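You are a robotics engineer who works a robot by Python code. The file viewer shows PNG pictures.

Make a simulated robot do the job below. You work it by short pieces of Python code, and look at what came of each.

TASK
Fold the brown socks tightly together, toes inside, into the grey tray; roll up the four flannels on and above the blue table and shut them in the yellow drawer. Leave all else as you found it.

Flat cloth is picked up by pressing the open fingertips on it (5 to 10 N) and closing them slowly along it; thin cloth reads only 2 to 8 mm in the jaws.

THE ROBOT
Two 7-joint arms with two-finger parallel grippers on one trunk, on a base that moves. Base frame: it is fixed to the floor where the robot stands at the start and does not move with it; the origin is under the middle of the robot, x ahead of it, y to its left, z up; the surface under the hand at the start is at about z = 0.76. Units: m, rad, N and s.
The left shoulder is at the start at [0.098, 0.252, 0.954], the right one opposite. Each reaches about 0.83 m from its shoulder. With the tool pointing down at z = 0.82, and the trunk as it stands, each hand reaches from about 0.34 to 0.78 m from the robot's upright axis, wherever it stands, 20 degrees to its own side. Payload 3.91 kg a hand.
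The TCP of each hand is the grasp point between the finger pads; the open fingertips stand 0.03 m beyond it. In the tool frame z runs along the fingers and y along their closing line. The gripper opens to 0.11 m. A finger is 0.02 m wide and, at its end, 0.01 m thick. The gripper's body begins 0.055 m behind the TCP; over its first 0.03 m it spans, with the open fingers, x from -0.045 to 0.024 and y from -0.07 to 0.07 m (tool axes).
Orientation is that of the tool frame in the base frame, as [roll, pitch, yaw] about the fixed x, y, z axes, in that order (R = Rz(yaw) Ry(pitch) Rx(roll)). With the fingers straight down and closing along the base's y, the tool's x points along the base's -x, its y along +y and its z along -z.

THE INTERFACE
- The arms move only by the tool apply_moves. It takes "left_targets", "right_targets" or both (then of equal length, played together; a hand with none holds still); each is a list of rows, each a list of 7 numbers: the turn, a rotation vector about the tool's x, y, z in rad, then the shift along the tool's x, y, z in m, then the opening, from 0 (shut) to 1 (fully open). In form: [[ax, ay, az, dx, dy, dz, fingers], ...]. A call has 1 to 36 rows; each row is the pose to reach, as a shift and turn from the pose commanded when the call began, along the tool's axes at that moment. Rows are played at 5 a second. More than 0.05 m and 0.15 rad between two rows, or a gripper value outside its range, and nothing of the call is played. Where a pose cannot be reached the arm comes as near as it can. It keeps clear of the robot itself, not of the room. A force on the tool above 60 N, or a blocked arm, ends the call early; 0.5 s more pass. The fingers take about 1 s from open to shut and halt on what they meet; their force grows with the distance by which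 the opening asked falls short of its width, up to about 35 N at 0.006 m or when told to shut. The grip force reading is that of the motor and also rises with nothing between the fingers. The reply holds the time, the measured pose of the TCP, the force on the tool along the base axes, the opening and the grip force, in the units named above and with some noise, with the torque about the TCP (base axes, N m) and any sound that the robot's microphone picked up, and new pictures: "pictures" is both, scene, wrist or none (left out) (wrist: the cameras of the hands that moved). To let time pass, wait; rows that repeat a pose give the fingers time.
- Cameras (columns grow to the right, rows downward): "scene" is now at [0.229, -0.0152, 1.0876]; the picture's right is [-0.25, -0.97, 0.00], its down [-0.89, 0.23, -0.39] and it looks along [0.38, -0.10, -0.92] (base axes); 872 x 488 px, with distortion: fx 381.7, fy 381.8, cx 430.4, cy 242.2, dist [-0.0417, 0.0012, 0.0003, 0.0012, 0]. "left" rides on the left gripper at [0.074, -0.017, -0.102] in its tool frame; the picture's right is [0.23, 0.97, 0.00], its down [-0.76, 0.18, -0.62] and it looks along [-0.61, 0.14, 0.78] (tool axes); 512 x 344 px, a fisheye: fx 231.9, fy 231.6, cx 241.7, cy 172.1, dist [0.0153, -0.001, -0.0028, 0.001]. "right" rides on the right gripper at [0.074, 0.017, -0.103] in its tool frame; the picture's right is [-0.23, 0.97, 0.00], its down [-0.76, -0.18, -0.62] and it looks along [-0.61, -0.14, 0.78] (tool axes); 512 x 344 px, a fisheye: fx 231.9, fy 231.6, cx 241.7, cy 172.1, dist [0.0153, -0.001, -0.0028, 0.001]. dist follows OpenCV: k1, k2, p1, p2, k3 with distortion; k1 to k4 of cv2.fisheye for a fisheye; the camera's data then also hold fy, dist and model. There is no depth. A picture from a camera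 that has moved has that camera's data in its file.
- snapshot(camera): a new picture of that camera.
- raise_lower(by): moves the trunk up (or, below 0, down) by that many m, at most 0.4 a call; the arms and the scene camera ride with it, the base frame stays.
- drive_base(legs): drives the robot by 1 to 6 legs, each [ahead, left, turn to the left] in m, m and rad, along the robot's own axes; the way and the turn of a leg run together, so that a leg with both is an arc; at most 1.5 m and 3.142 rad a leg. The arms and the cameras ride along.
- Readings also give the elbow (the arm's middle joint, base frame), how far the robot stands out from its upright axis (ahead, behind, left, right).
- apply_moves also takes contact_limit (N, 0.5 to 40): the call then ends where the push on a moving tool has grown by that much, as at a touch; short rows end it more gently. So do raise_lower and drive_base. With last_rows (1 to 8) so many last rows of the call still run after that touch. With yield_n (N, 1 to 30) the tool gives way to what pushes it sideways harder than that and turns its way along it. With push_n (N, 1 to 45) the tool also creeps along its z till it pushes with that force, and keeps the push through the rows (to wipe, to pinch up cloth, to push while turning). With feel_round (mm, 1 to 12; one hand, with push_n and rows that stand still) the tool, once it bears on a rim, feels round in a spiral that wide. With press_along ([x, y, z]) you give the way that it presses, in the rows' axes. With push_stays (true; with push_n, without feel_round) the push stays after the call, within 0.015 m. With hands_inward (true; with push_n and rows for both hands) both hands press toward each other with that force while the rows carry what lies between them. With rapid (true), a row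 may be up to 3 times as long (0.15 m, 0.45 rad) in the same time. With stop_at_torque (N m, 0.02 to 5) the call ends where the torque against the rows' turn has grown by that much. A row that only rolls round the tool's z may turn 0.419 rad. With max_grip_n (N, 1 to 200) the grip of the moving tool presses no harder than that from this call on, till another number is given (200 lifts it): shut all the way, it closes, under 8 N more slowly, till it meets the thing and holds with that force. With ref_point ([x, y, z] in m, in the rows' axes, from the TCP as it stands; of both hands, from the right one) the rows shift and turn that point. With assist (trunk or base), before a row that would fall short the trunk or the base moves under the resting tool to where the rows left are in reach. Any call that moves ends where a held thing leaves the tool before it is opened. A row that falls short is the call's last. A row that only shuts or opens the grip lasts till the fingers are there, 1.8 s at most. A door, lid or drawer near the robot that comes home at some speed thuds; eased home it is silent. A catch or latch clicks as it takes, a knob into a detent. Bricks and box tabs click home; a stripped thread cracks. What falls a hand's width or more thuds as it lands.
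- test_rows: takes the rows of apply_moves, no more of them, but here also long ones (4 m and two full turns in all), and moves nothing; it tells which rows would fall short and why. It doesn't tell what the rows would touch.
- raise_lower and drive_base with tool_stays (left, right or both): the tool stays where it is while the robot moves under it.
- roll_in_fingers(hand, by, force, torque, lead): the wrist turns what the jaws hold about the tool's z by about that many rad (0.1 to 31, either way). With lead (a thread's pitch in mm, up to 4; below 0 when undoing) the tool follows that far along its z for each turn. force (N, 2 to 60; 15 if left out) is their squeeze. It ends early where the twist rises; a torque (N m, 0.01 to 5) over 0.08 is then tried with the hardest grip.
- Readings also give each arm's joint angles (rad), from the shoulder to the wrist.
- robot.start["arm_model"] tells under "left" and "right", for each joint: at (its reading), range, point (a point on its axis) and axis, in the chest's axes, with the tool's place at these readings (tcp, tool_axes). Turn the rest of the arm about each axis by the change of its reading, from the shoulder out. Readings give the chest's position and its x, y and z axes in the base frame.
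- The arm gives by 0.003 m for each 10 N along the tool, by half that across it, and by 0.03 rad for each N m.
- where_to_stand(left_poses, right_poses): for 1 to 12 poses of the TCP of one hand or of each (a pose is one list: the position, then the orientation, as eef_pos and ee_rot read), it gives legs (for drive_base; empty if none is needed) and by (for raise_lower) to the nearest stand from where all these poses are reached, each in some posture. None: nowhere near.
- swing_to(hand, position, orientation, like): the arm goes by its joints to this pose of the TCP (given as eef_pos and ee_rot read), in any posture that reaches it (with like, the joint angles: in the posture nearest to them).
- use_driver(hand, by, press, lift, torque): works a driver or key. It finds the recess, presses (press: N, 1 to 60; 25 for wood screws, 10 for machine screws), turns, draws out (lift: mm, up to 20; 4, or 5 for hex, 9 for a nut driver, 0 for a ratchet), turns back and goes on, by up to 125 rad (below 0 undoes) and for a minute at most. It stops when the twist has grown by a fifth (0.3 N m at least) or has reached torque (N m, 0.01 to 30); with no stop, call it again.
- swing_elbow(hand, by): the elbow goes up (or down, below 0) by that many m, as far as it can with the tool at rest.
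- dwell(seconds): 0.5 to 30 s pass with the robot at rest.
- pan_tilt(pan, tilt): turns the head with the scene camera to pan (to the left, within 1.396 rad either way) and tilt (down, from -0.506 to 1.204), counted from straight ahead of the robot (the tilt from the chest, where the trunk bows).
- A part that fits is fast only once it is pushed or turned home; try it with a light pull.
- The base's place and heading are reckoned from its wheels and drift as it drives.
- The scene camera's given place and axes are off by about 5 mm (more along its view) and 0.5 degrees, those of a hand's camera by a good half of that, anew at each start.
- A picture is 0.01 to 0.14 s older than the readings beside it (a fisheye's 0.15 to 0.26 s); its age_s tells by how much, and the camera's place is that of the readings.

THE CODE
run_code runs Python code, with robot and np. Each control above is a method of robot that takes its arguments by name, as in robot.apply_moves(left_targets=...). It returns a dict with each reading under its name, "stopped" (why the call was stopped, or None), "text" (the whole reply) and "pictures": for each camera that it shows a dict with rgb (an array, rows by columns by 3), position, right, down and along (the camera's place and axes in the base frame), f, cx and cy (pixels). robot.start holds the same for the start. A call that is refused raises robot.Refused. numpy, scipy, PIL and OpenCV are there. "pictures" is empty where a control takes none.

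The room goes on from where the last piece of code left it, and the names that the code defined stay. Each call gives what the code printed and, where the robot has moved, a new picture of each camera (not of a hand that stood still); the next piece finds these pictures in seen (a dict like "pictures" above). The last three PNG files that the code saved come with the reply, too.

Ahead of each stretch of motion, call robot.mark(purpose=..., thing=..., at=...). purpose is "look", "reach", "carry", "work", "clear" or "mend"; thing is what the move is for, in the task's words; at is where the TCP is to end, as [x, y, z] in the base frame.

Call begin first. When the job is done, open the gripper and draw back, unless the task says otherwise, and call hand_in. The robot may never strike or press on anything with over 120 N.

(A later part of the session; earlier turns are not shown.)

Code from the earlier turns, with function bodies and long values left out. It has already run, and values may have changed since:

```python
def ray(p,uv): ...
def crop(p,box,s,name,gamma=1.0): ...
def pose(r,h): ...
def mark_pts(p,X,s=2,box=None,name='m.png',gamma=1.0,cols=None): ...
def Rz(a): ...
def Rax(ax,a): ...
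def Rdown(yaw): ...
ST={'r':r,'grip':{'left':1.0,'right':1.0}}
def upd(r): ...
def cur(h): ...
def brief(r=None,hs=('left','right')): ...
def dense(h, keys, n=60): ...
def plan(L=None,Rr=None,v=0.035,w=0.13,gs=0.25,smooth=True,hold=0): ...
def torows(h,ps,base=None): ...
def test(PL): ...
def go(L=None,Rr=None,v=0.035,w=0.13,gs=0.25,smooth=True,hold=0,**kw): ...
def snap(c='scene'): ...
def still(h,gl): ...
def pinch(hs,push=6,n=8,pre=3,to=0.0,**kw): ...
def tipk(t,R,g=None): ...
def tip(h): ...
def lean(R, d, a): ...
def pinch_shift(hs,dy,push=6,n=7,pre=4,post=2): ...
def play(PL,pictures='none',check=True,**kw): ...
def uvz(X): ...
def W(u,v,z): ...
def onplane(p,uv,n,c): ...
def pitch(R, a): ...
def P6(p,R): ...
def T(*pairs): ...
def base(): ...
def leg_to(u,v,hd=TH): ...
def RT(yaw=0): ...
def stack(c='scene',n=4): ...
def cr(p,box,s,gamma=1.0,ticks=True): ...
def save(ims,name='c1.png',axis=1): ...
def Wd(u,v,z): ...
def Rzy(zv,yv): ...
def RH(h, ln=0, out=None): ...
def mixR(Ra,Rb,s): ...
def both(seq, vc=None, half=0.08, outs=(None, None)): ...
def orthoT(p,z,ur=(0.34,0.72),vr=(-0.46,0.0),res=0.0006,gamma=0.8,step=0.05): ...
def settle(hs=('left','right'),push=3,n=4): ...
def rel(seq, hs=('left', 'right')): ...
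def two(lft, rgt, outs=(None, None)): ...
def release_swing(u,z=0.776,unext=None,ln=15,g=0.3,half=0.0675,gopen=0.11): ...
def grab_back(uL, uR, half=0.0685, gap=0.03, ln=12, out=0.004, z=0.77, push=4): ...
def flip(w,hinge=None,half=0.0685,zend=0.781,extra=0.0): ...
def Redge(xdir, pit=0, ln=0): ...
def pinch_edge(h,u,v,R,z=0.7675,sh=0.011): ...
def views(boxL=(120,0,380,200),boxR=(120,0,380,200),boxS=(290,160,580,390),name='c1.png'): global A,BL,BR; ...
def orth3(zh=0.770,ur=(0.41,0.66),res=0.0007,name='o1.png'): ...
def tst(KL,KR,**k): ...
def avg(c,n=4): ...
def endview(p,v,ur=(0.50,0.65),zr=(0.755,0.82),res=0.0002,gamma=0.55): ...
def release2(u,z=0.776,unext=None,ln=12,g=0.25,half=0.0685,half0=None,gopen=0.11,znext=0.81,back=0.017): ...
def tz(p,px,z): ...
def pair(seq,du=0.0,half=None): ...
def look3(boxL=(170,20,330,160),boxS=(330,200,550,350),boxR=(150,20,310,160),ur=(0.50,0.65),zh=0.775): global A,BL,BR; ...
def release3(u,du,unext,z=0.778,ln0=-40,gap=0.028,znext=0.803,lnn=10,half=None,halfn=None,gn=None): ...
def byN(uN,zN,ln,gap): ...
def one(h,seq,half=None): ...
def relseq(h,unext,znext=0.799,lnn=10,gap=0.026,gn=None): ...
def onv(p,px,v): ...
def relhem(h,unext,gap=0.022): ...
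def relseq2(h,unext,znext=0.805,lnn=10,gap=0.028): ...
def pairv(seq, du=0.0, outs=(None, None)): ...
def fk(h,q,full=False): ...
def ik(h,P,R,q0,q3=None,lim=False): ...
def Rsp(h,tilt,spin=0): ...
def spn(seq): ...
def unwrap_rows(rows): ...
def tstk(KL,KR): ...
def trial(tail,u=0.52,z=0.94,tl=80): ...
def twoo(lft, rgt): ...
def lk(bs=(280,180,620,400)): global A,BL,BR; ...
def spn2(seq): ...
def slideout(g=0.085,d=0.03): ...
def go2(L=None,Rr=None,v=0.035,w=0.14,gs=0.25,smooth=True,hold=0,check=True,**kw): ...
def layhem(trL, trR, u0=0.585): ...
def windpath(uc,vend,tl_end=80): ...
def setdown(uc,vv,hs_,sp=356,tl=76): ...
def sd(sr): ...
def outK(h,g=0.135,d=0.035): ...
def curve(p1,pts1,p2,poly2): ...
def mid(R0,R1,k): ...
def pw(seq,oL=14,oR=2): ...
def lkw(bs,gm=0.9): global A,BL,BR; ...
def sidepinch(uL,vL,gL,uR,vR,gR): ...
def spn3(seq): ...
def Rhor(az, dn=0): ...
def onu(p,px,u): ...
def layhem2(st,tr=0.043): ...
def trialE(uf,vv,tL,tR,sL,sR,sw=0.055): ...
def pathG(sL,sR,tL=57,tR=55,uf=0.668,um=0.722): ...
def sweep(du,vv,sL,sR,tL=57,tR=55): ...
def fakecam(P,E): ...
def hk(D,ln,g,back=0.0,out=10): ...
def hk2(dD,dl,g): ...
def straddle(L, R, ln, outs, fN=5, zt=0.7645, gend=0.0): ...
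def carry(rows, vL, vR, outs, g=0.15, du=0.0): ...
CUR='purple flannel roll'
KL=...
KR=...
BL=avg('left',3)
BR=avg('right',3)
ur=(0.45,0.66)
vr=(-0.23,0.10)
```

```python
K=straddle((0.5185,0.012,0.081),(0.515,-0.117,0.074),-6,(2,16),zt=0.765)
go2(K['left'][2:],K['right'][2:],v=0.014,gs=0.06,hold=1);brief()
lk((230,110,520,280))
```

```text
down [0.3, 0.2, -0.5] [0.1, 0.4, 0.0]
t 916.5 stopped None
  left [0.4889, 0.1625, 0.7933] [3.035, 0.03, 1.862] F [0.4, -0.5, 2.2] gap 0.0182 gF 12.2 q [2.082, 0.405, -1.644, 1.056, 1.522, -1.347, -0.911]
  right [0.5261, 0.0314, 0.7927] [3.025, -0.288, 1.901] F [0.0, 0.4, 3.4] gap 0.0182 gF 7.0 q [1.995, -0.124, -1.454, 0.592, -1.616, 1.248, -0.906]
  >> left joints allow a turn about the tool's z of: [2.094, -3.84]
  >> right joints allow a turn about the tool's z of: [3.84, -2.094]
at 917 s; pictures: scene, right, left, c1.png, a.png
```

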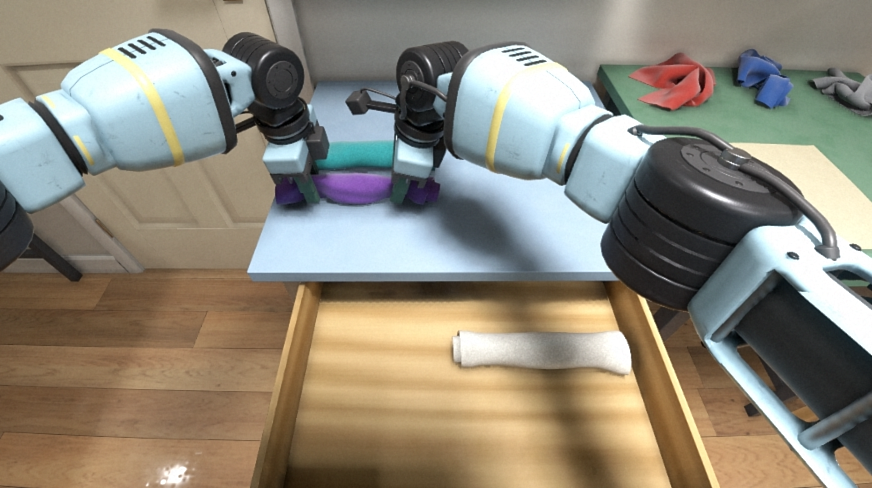

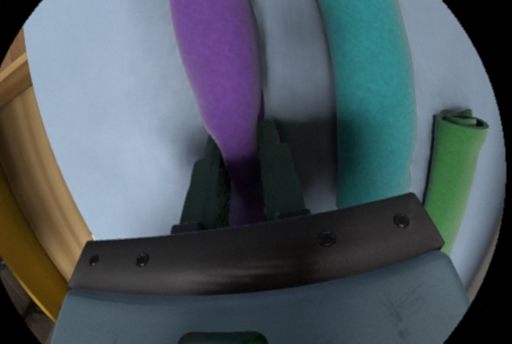

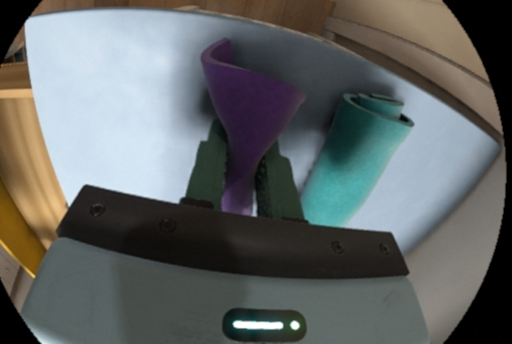

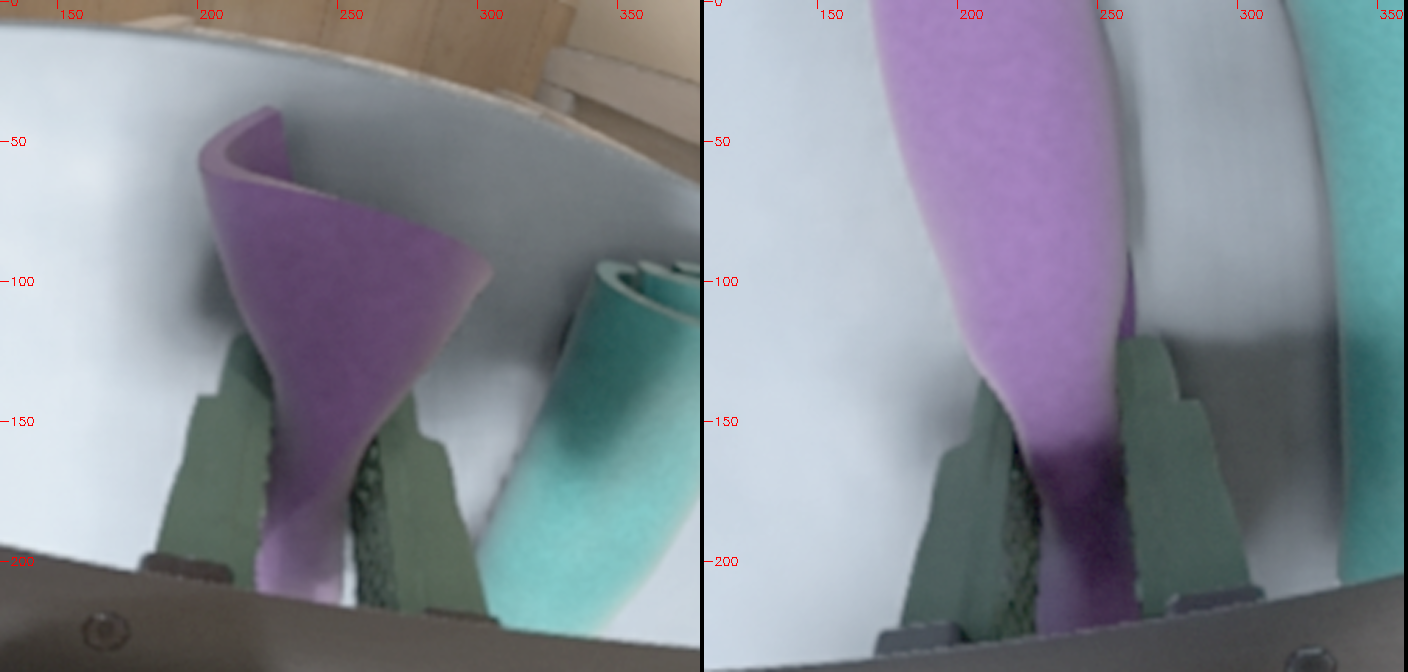

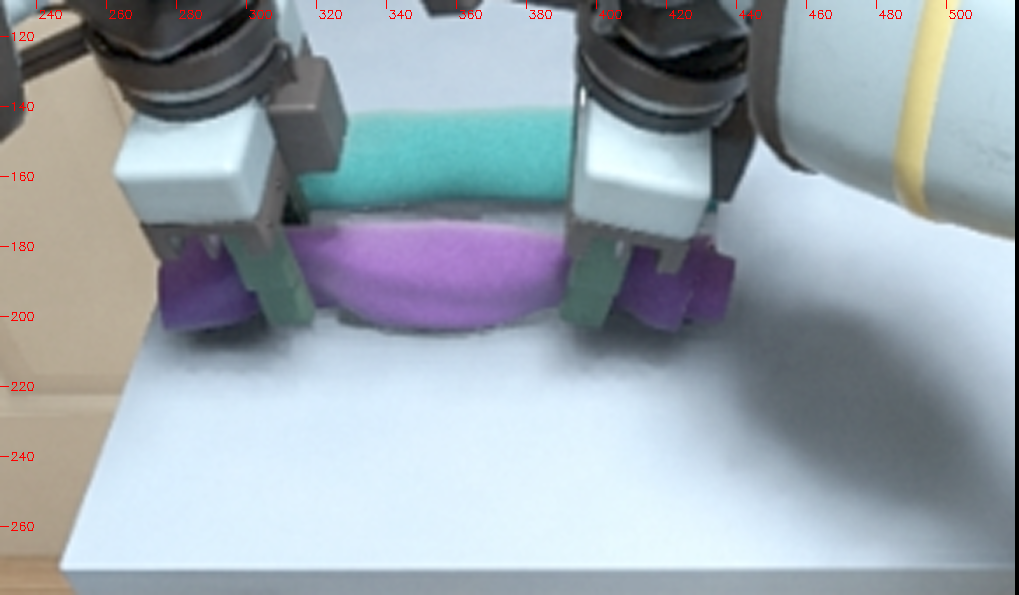

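```python
vL,vR=0.012,-0.117;outs=(2,16)
rows=[(0.513,0,0.79,-6),(0.46,-0.015,0.812,-9),(0.37,-0.055,0.81,-14),(0.295,-0.078,0.765,-20),(0.268,-0.082,0.70,-24),(0.262,-0.082,0.672,-25),(0.252,-0.082,0.660,-25),(0.238,-0.082,0.656,-25)]
KL,_=carry(rows,vL,vR,outs)
_,KR=carry([(r[0]-d,)+r[1:] for r,d in zip(rows,(0.003,0.003,0.005,0.012,0.02,0.017,0.01,0.001))],vL,vR,outs)
print(go2(KL,KR,v=0.024,w=0.1,check='only'))
robot.mark(purpose="carry",thing=CUR,at=list(W(0.226,-0.135,0.683)))
go2(KL[:6],KR[:6],v=0.024,w=0.1)
go2(KL[6:],KR[6:],v=0.009);brief()
lk((260,280,580,480))
```

```text
19
t 923.2 stopped None
  left [0.2374, 0.0003, 0.6802] [2.707, 0.035, 1.855] F [0.8, 0.2, 0.6] gap 0.0174 gF 5.4 q [1.857, 0.548, -1.988, 2.257, 0.564, -1.417, 0.353]
  right [0.2772, -0.1311, 0.6789] [2.695, -0.248, 1.988] F [-0.3, 0.5, -0.1] gap 0.0174 gF 3.7 q [1.728, 0.487, -1.859, 2.185, -2.662, 1.264, 0.283]
  >> left joints allow a turn about the tool's z of: [3.84, -4.189]
  >> right joints allow a turn about the tool's z of: [3.316, -4.189]
at 923 s; pictures: scene, right, left, c1.png, a.png
```

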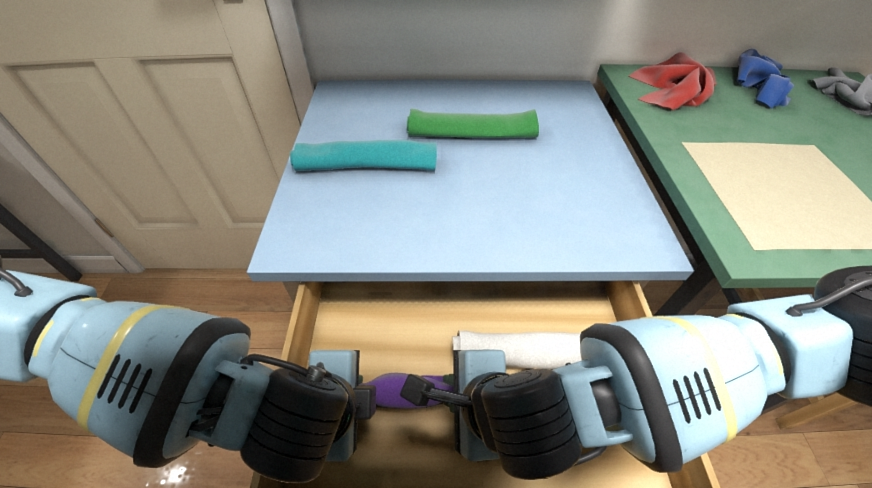

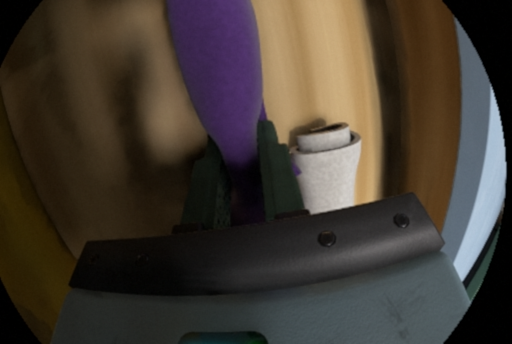

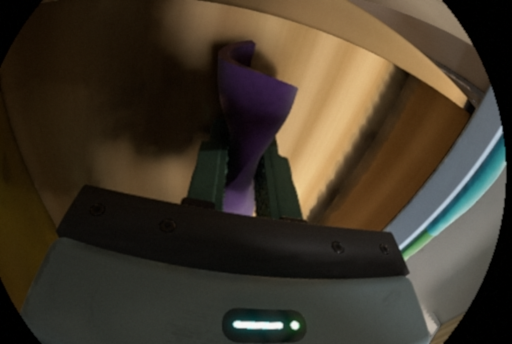

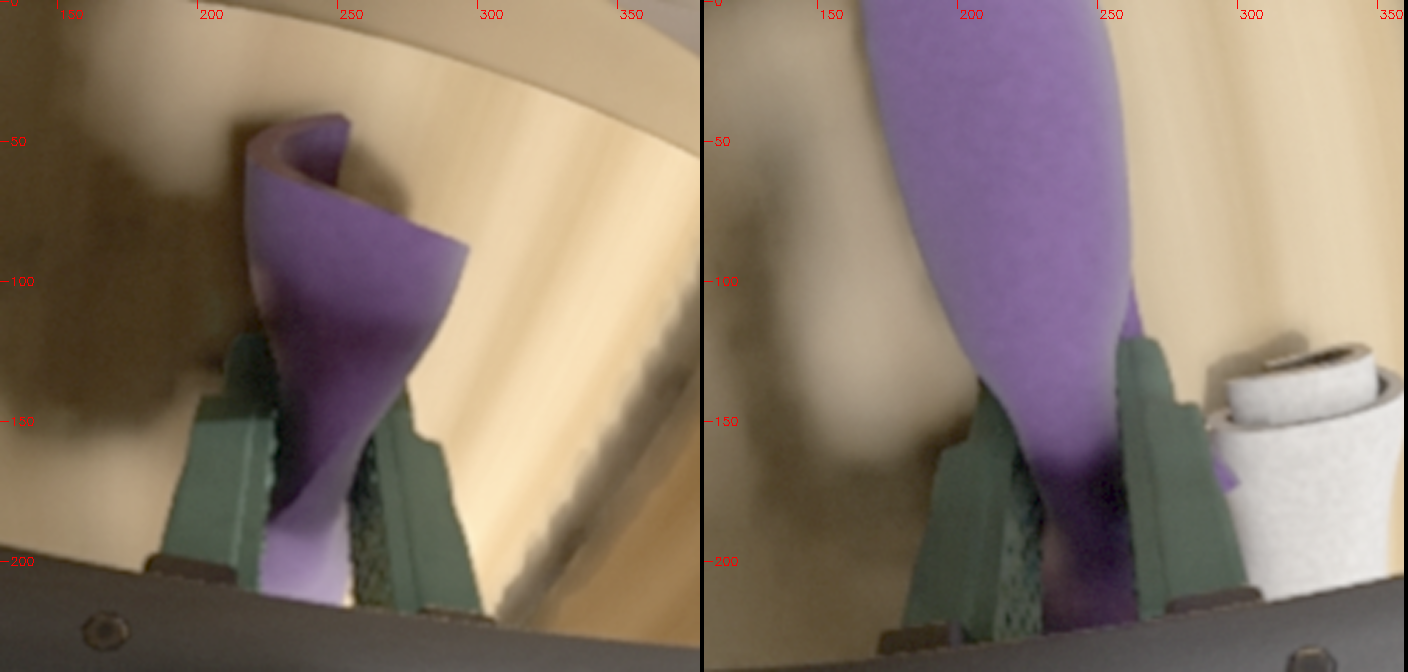

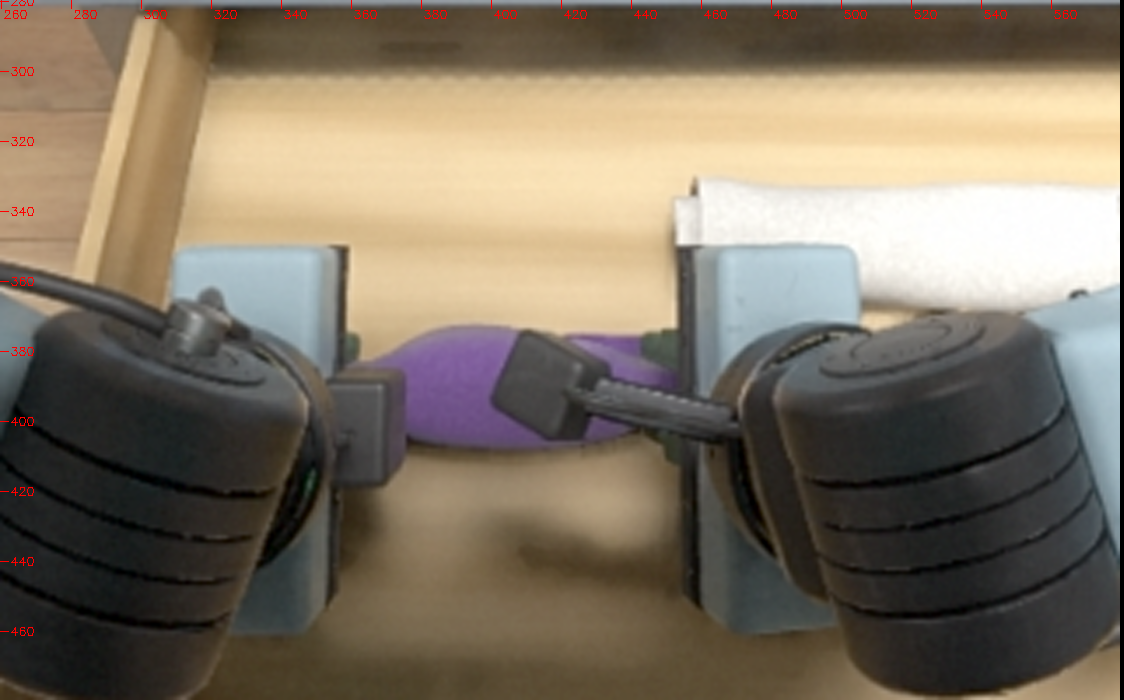

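```python
KL,_=carry([(0.236,-0.082,0.657,-25,0.15),(0.234,-0.082,0.661,-22,0.40),(0.232,-0.082,0.664,-17,0.70),(0.228,-0.082,0.69,-15,0.72),(0.24,-0.075,0.745,-12,0.72)],vL,vR,outs)
_,KR=carry([(0.229,-0.082,0.6575,-25,0.15),(0.226,-0.082,0.661,-22,0.35),(0.224,-0.082,0.663,-17,0.56),(0.221,-0.082,0.69,-15,0.62),(0.238,-0.075,0.745,-12,0.66)],vL,vR,outs)
robot.mark(purpose="clear",thing=CUR,at=list(W(0.235,-0.128,0.775)))
go2(KL,KR,v=0.016,gs=0.06,w=0.1);brief()
A=avg('scene',3);BL=avg('left',4);BR=avg('right',4)
save([cr(BL,(150,0,350,220),3.2,0.55),cr(BR,(130,0,380,220),3.2,0.55)],'c1.png')
ur=(0.13,0.38);vr=(-0.32,0.03)
save([orthoT(BL,0.66,ur,vr,0.0005,0.55,0.02),orthoT(BR,0.66,ur,vr,0.0005,0.55,0.02)],'o1.png')
```

```text
t 927.2 stopped None
  left [0.2419, 0.0093, 0.7699] [2.925, 0.029, 1.862] F [0.5, 0.2, -0.4] gap 0.0776 gF 0.0 q [2.073, 0.62, -1.806, 2.299, 1.11, -1.408, 0.171]
  right [0.2798, -0.123, 0.7697] [2.917, -0.274, 1.93] F [-0.1, 0.0, -0.3] gap 0.0731 gF 0.1 q [1.927, 0.497, -1.677, 2.222, -2.122, 1.283, 0.183]
  >> left joints allow a turn about the tool's z of: [3.491, -3.142]
  >> right joints allow a turn about the tool's z of: [3.491, -4.189]
at 927 s; pictures: scene, right, left, c1.png, o1.png
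```

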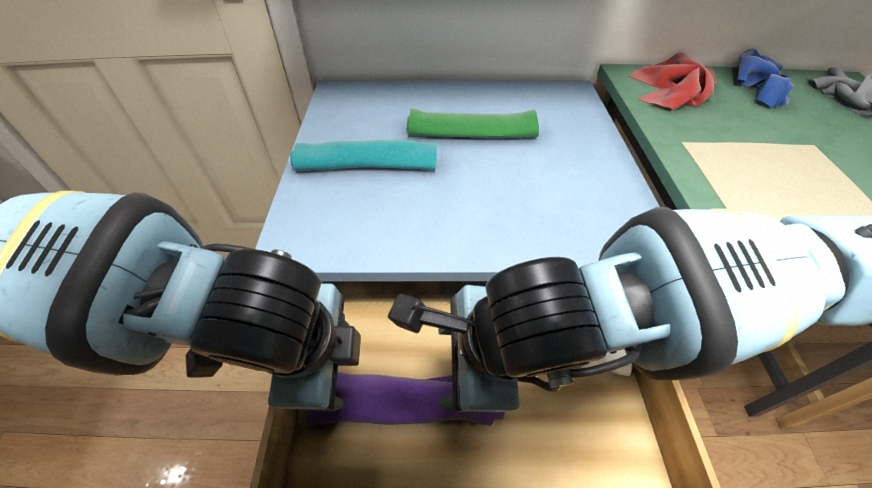

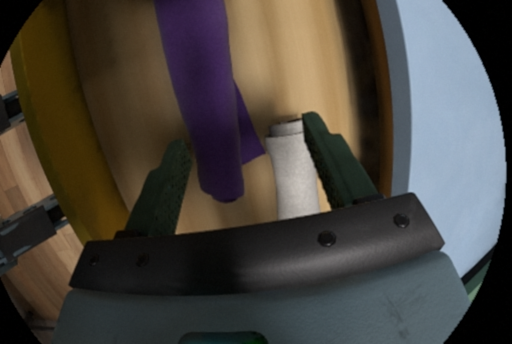

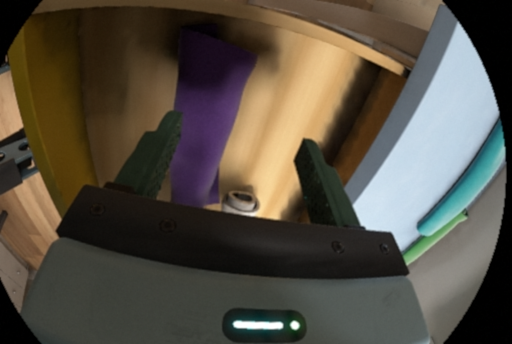

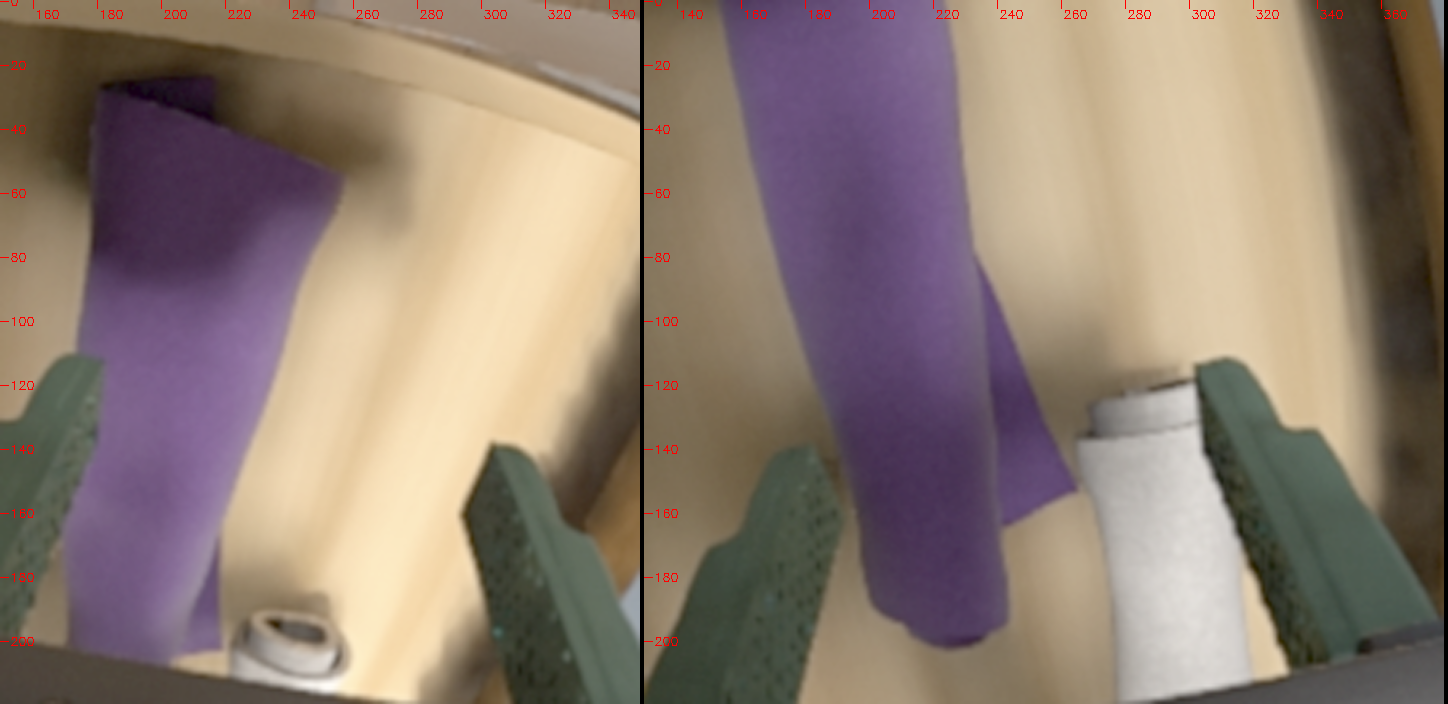

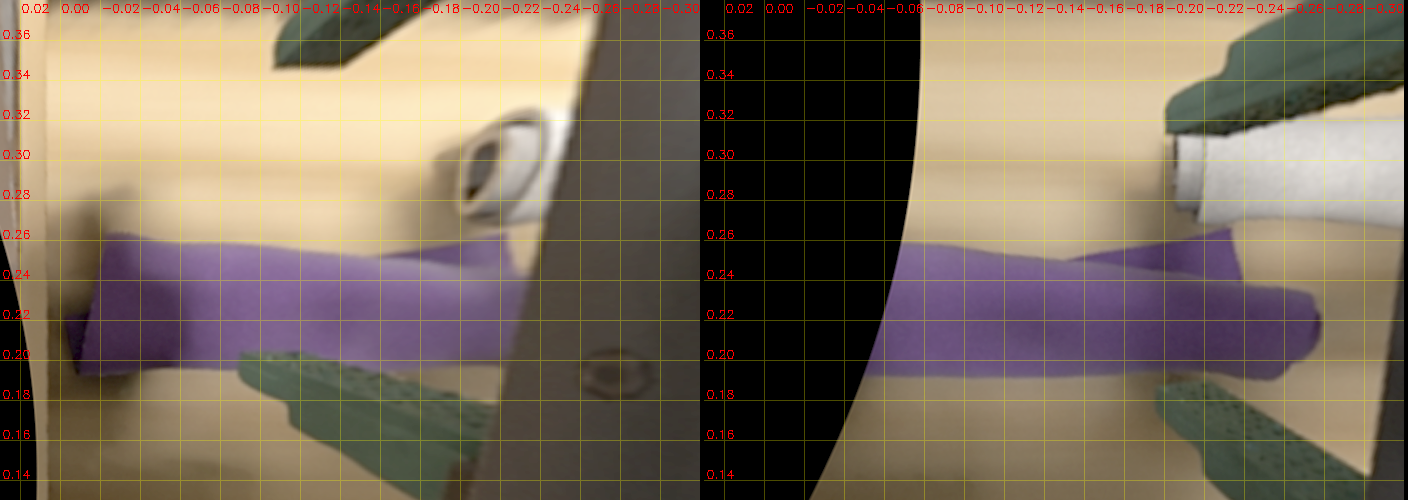

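```python
CUR='teal flannel roll'
b0=uvz(base()[0]);tgt=np.array([-0.03,-0.20]);d=tgt-b0[:2];print(b0,d)
KL=[tipk(W(0.30,-0.04,0.805),RH('left',-9,2),0.72),tipk(W(0.592-d[0],0.012-d[1],0.825),RH('left',-6,2),0.72)]
KR=[tipk(W(0.30,-0.167,0.805),RH('right',-9,16),0.68),tipk(W(0.596-d[0],-0.115-d[1],0.825),RH('right',-6,16),0.70)]
robot.mark(purpose="reach",thing=CUR,at=list(W(0.60,-0.052,0.797)))
go2(KL,KR,v=0.035)
r=upd(robot.drive_base(legs=[leg_to(*tgt)]));brief();print(uvz(base()[0]),np.degrees(base()[1]),uvz(tip('left')),uvz(tip('right')))
A=avg('scene',3);BL=avg('left',3);BR=avg('right',3)
ur=(0.53,0.76);vr=(-0.23,0.10)
save([orthoT(BL,0.777,ur,vr,0.0005,0.7,0.02),orthoT(BR,0.777,ur,vr,0.0005,0.7,0.02)],'o1.png')
```

```text
[-0.1652 -0.172   0.    ] [ 0.1352 -0.028 ]
t 931.3 stopped None
  left [0.5584, 0.1824, 0.8502] [3.042, 0.037, 1.858] F [0.1, -0.1, -0.5] gap 0.0776 gF 0.0 q [2.192, 0.635, -1.651, 1.454, 1.562, -1.424, -0.752]
  right [0.6017, 0.0531, 0.8484] [3.037, -0.283, 1.892] F [-0.3, 0.5, -0.1] gap 0.0762 gF 0.0 q [2.066, -0.017, -1.461, 0.99, -1.63, 1.325, -0.592]
[-0.03   -0.2044  0.    ] 16.902254956359286 [0.5899 0.0102 0.8243] [ 0.5935 -0.1179  0.8236]
at 931 s; pictures: scene, right, left, o1.png
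```

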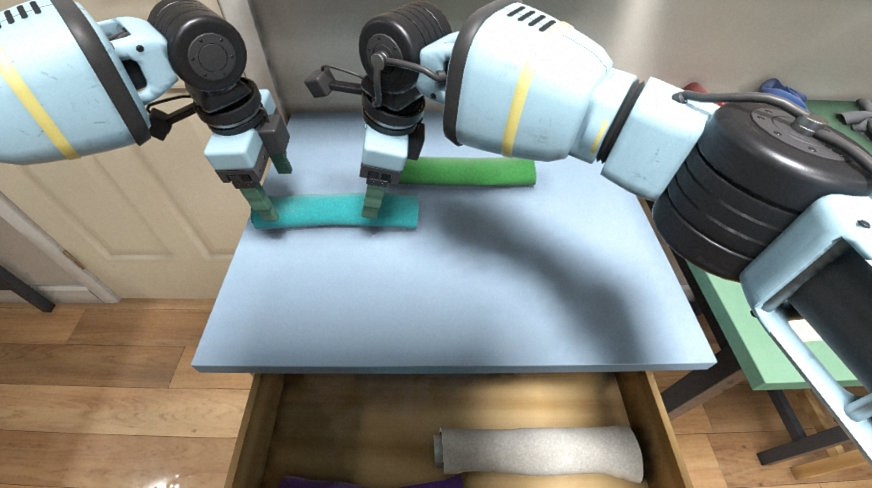

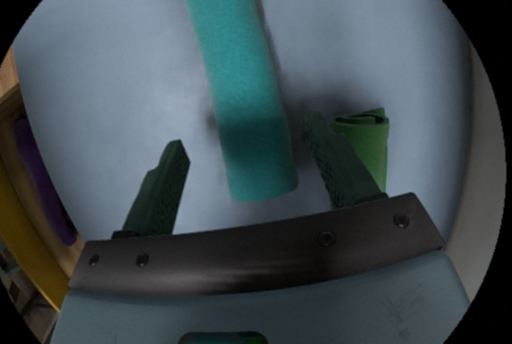

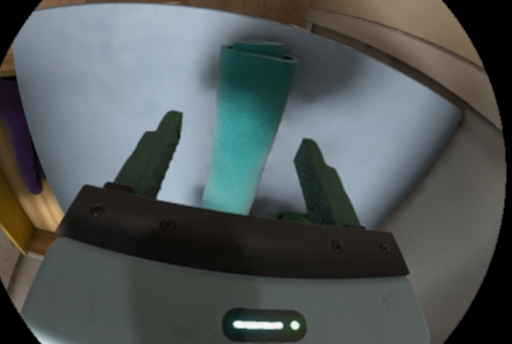

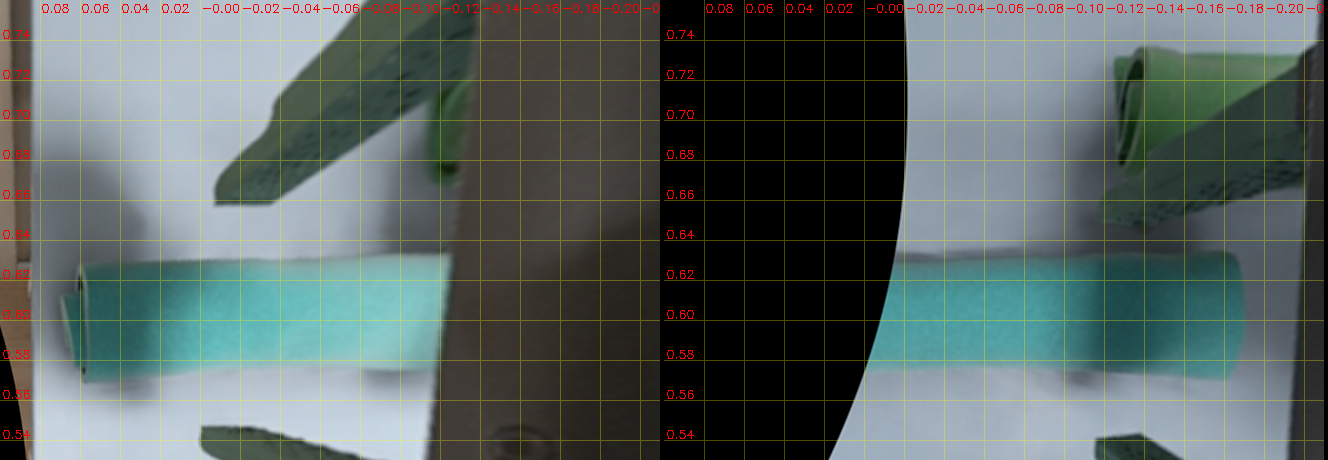

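```python
K=straddle((0.603,0.010,0.074),(0.605,-0.118,0.074),-9,(2,16),zt=0.765)
go2(K['left'][2:],K['right'][2:],v=0.014,gs=0.06,hold=1);brief()
lk((210,130,500,300))
# frame check of the table edge and drawer from this stand
print(tz(A,(450,366),0.769),tz(A,(192,366),0.769),tz(A,(433,445),0.666),tz(A,(500,427),0.675),tz(A,(500,472),0.665))
```

```text
down [0.1, 0.2, -0.2] [0.0, 0.2, -0.1]
t 942.5 stopped stopped in row 11 (right hand): the held thing left the tool; the commanded pose is now the measured one
  left [0.5688, 0.185, 0.7948] [2.981, 0.035, 1.86] F [0.2, -0.6, 2.4] gap 0.0182 gF 8.0 q [2.093, 0.627, -1.667, 1.44, 1.443, -1.299, -0.737]
  right [0.6115, 0.0559, 0.7925] [2.977, -0.279, 1.918] F [-1.4, 0.2, 2.5] gap 0.0176 gF 5.5 q [1.986, -0.028, -1.513, 0.956, -1.709, 1.204, -0.625]
  >> left joints allow a turn about the tool's z of: [2.269, -3.665]
  >> right joints allow a turn about the tool's z of: [3.665, -2.269]
  >> stopped in row 11 (right hand): the held thing left the tool; the commanded pose is now the measured one
Traceback (most recent call last):
  File "code309", line 2, in <module>
    go2(K['left'][2:],K['right'][2:],v=0.014,gs=0.06,hold=1);brief()
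    ~~~^^^^^^^^^^^^^^^^^^^^^^^^^^^^^^^^^^^^^^^^^^^^^^^^^^^^^
  File "code202", line 12, in go2
    if r['stopped']: brief(); raise RuntimeError('stopped')
                              ^^^^^^^^^^^^^^^^^^^^^^^^^^^^^
RuntimeError: stopped
at 942 s; pictures: scene, right, left
```

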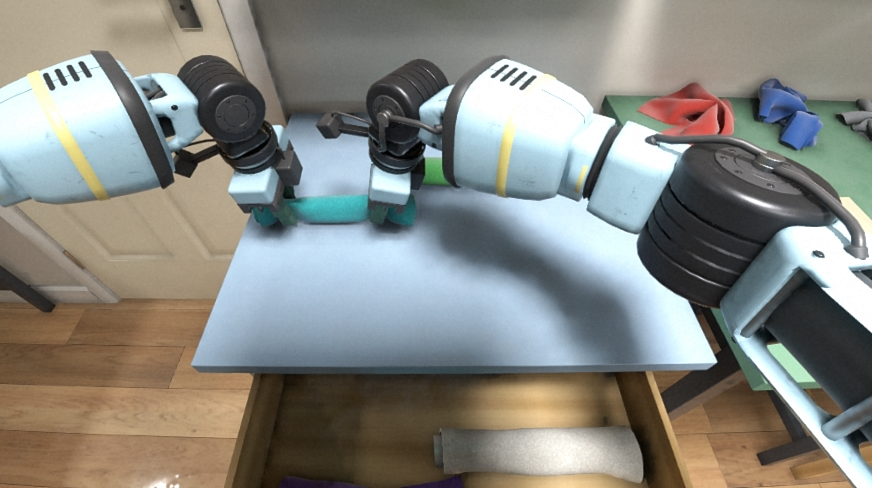

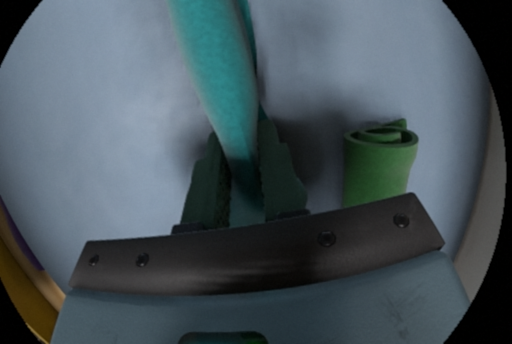

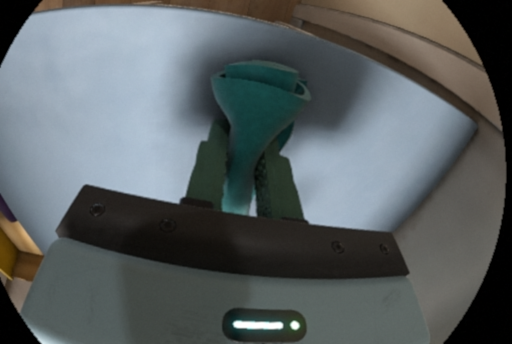

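```python
lk((210,130,500,300))
print(tz(A,(450,366),0.769),tz(A,(192,366),0.769),tz(A,(433,445),0.666),tz(A,(500,427),0.675),tz(A,(500,472),0.665))
print(uvz(tip('left')),uvz(tip('right')),ST['grip'])
```

```text
[ 0.3665 -0.2268  0.769 ] [0.3651 0.08   0.769 ] [ 0.3028 -0.2067  0.666 ] [ 0.3217 -0.2937  0.675 ] [ 0.2716 -0.2893  0.665 ]
[0.6022 0.0097 0.7692] [ 0.605  -0.1181  0.7678] {'left': 0.15, 'right': 0.15}
at 943 s; pictures: c1.png, a.png
```

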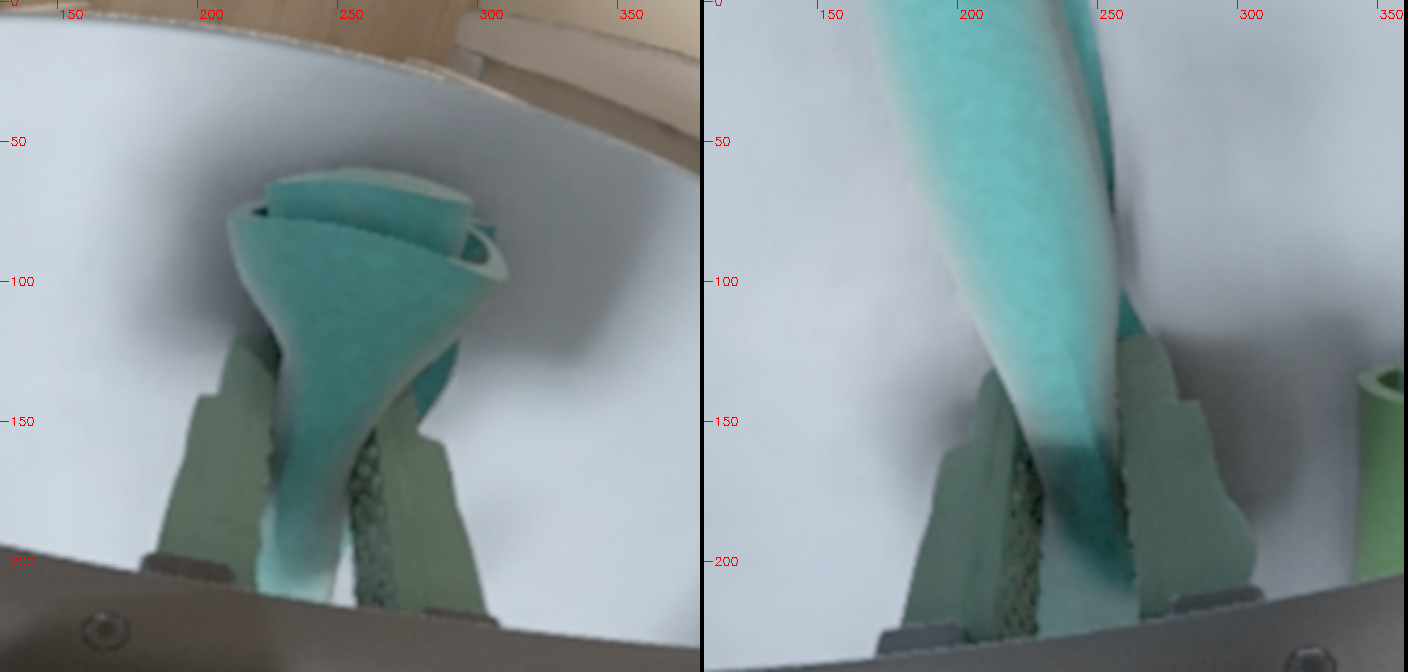

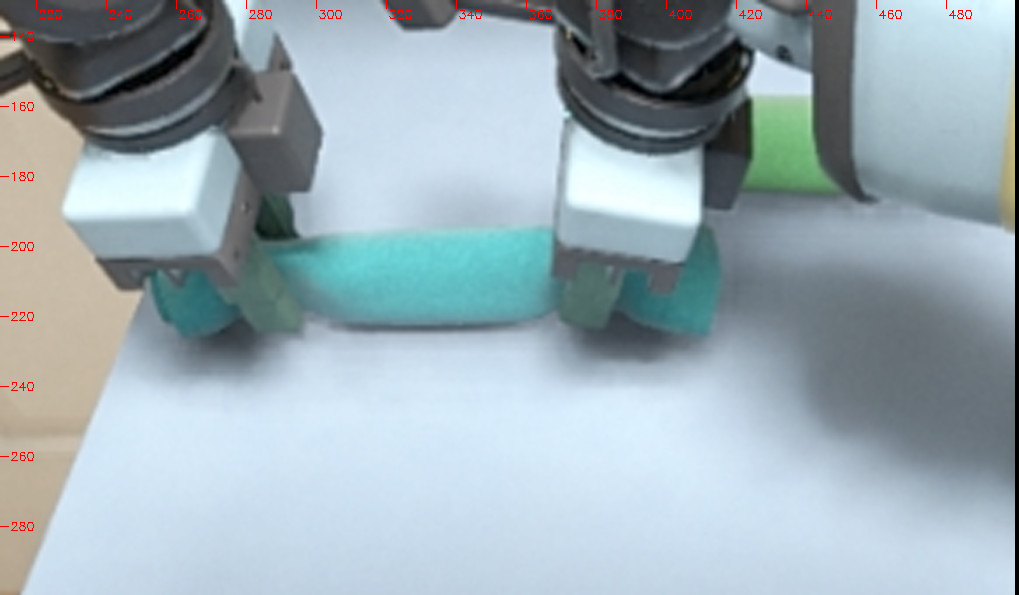

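```python
for p,h,pxs in((BL,'left',[(85,186),(395,232),(57,237),(409,274)]),(BR,'right',[(88,241),(416,193),(69,287),(444,246)])):
    P0,Rt=cur(h);o=Rt.T@(np.array(p['position'])-P0)
    for px in pxs:
        d=Rt.T@np.ravel(ray(p,px))[-3:]
        print(h,px,np.round(o+d*(-0.055-o[2])/d[2],4),np.round(o+d*(0.0235-o[0])/d[0],4))
```

```text
left (85, 186) [ 0.0195 -0.057  -0.055 ] [ 0.0235 -0.0541 -0.0585]
left (395, 232) [ 0.0203  0.0632 -0.055 ] [ 0.0235  0.0585 -0.0579]
left (57, 237) [-0.0237 -0.0872 -0.055 ] [ 0.0235 -0.0532 -0.0782]
left (409, 274) [-0.0206  0.1174 -0.055 ] [ 0.0235  0.0555 -0.0773]
right (88, 241) [ 0.0136 -0.0682 -0.055 ] [ 0.0235 -0.0541 -0.0629]
right (416, 193) [ 0.0129  0.0672 -0.055 ] [ 0.0235  0.0585 -0.0634]
right (69, 287) [-0.0456 -0.1509 -0.055 ] [ 0.0235 -0.0538 -0.0829]
right (444, 246) [-0.0442  0.1109 -0.055 ] [ 0.0235  0.0571 -0.0826]
at 943 s; pictures: none, as the robot has not moved
```

```python
vL,vR=0.0097,-0.118;outs=(2,16)
rows=[(0.598,0,0.792,-9),(0.53,-0.015,0.812,-12),(0.42,-0.05,0.812,-18),(0.345,-0.068,0.80,-23),(0.328,-0.07,0.75,-26),(0.334,-0.07,0.695,-27),(0.338,-0.07,0.668,-27),(0.337,-0.07,0.6565,-27)]
KL,_=carry(rows,vL,vR,outs)
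_,KR=carry([(r[0]+d,r[1],r[2]+e,r[3]) for r,d,e in zip(rows,(0.003,0.003,0.003,0.003,0.005,0.008,0.008,0.009),(0,0,0,0,0,0,0,0.0005))],vL,vR,outs)
print(go2(KL,KR,v=0.024,w=0.1,check='only'))
robot.mark(purpose="carry",thing=CUR,at=list(W(0.328,-0.124,0.683)))
go2(KL[:6],KR[:6],v=0.022,w=0.1)
print(ST['r']['left_contact_force'],ST['r']['right_contact_force'])
go2(KL[6:],KR[6:],v=0.009);brief()
lk((240,320,560,488))
```

```text
Traceback (most recent call last):
  File "code312", line 5, in <module>
    print(go2(KL,KR,v=0.024,w=0.1,check='only'))
          ~~~^^^^^^^^^^^^^^^^^^^^^^^^^^^^^^^^^^
  File "code202", line 6, in go2
    if not t['text'].startswith('every row is in reach'): raise RuntimeError('not played (%d rows): '%n+t['text'])
                                                          ^^^^^^^^^^^^^^^^^^^^^^^^^^^^^^^^^^^^^^^^^^^^^^^^^^^^^^^^
RuntimeError: not played (20 rows): left hand would fall short: row 13, 14, 15, 16, 17 (row 13: joint 4 at its end (1 is at the shoulder); short by 0.018 m and 0.017 rad; another posture of the arm reaches the last pose; with assist the robot looks for a place from which the rows are in reach)
at 943 s; pictures: scene
```

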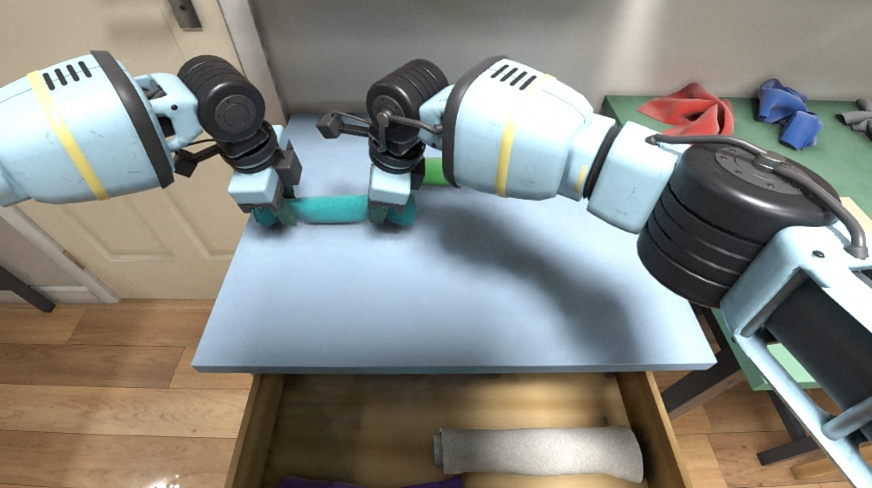

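```python
rows=[(0.598,0,0.792,-9),(0.53,-0.02,0.812,-9),(0.42,-0.065,0.81,-9),(0.345,-0.085,0.795,-10),(0.322,-0.085,0.75,-13),(0.328,-0.076,0.695,-21),(0.337,-0.07,0.668,-26),(0.337,-0.07,0.6565,-27)]
KL,_=carry(rows,vL,vR,outs)
_,KR=carry([(r[0]+d,r[1],r[2]+e,r[3]) for r,d,e in zip(rows,(0.003,0.003,0.003,0.003,0.003,0.005,0.007,0.009),(0,0,0,0,0,0,0,0.0005))],vL,vR,outs)
print(go2(KL,KR,v=0.024,w=0.1,check='only'))
PL=plan(KL,KR,v=0.008,w=0.05)
for h in PL: print(h,[tuple(np.round(uvz(p+R@np.array([0,0.056,-0.058]))[[0,2]],3).tolist()) for p,R,g in PL[h][-12:]])
robot.mark(purpose="carry",thing=CUR,at=list(W(0.328,-0.124,0.683)))
go2(KL[:6],KR[:6],v=0.022,w=0.1)
print(ST['r']['left_contact_force'],ST['r']['right_contact_force'])
go2(KL[6:],KR[6:],v=0.009,w=0.06);brief()
lk((240,320,560,488))
```

```text
20
left [(0.355, 0.83), (0.354, 0.823), (0.353, 0.816), (0.352, 0.809), (0.351, 0.802), (0.35, 0.795), (0.35, 0.788), (0.35, 0.782), (0.351, 0.775), (0.351, 0.768), (0.349, 0.761), (0.349, 0.757)]
right [(0.359, 0.827), (0.358, 0.82), (0.358, 0.813), (0.357, 0.806), (0.357, 0.799), (0.356, 0.792), (0.356, 0.785), (0.357, 0.779), (0.359, 0.772), (0.359, 0.765), (0.359, 0.758), (0.359, 0.754)]
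[0.4, 0.2, -0.4] [-0.5, 0.2, -0.4]
t 948.9 stopped None
  left [0.3289, 0.0381, 0.6796] [2.667, 0.035, 1.849] F [-0.1, 0.0, 0.4] gap 0.0176 gF 7.9 q [1.815, 0.668, -2.063, 2.396, 0.394, -1.464, 0.387]
  right [0.3769, -0.0886, 0.6803] [2.651, -0.248, 1.997] F [-1.9, -0.4, 3.6] gap 0.0171 gF 4.1 q [1.742, 0.325, -1.929, 2.171, -2.723, 1.354, 0.428]
  >> left joints allow a turn about the tool's z of: [3.84, -4.363]
  >> right joints allow a turn about the tool's z of: [2.967, -2.269]
at 949 s; pictures: scene, right, left, c1.png, a.png
```

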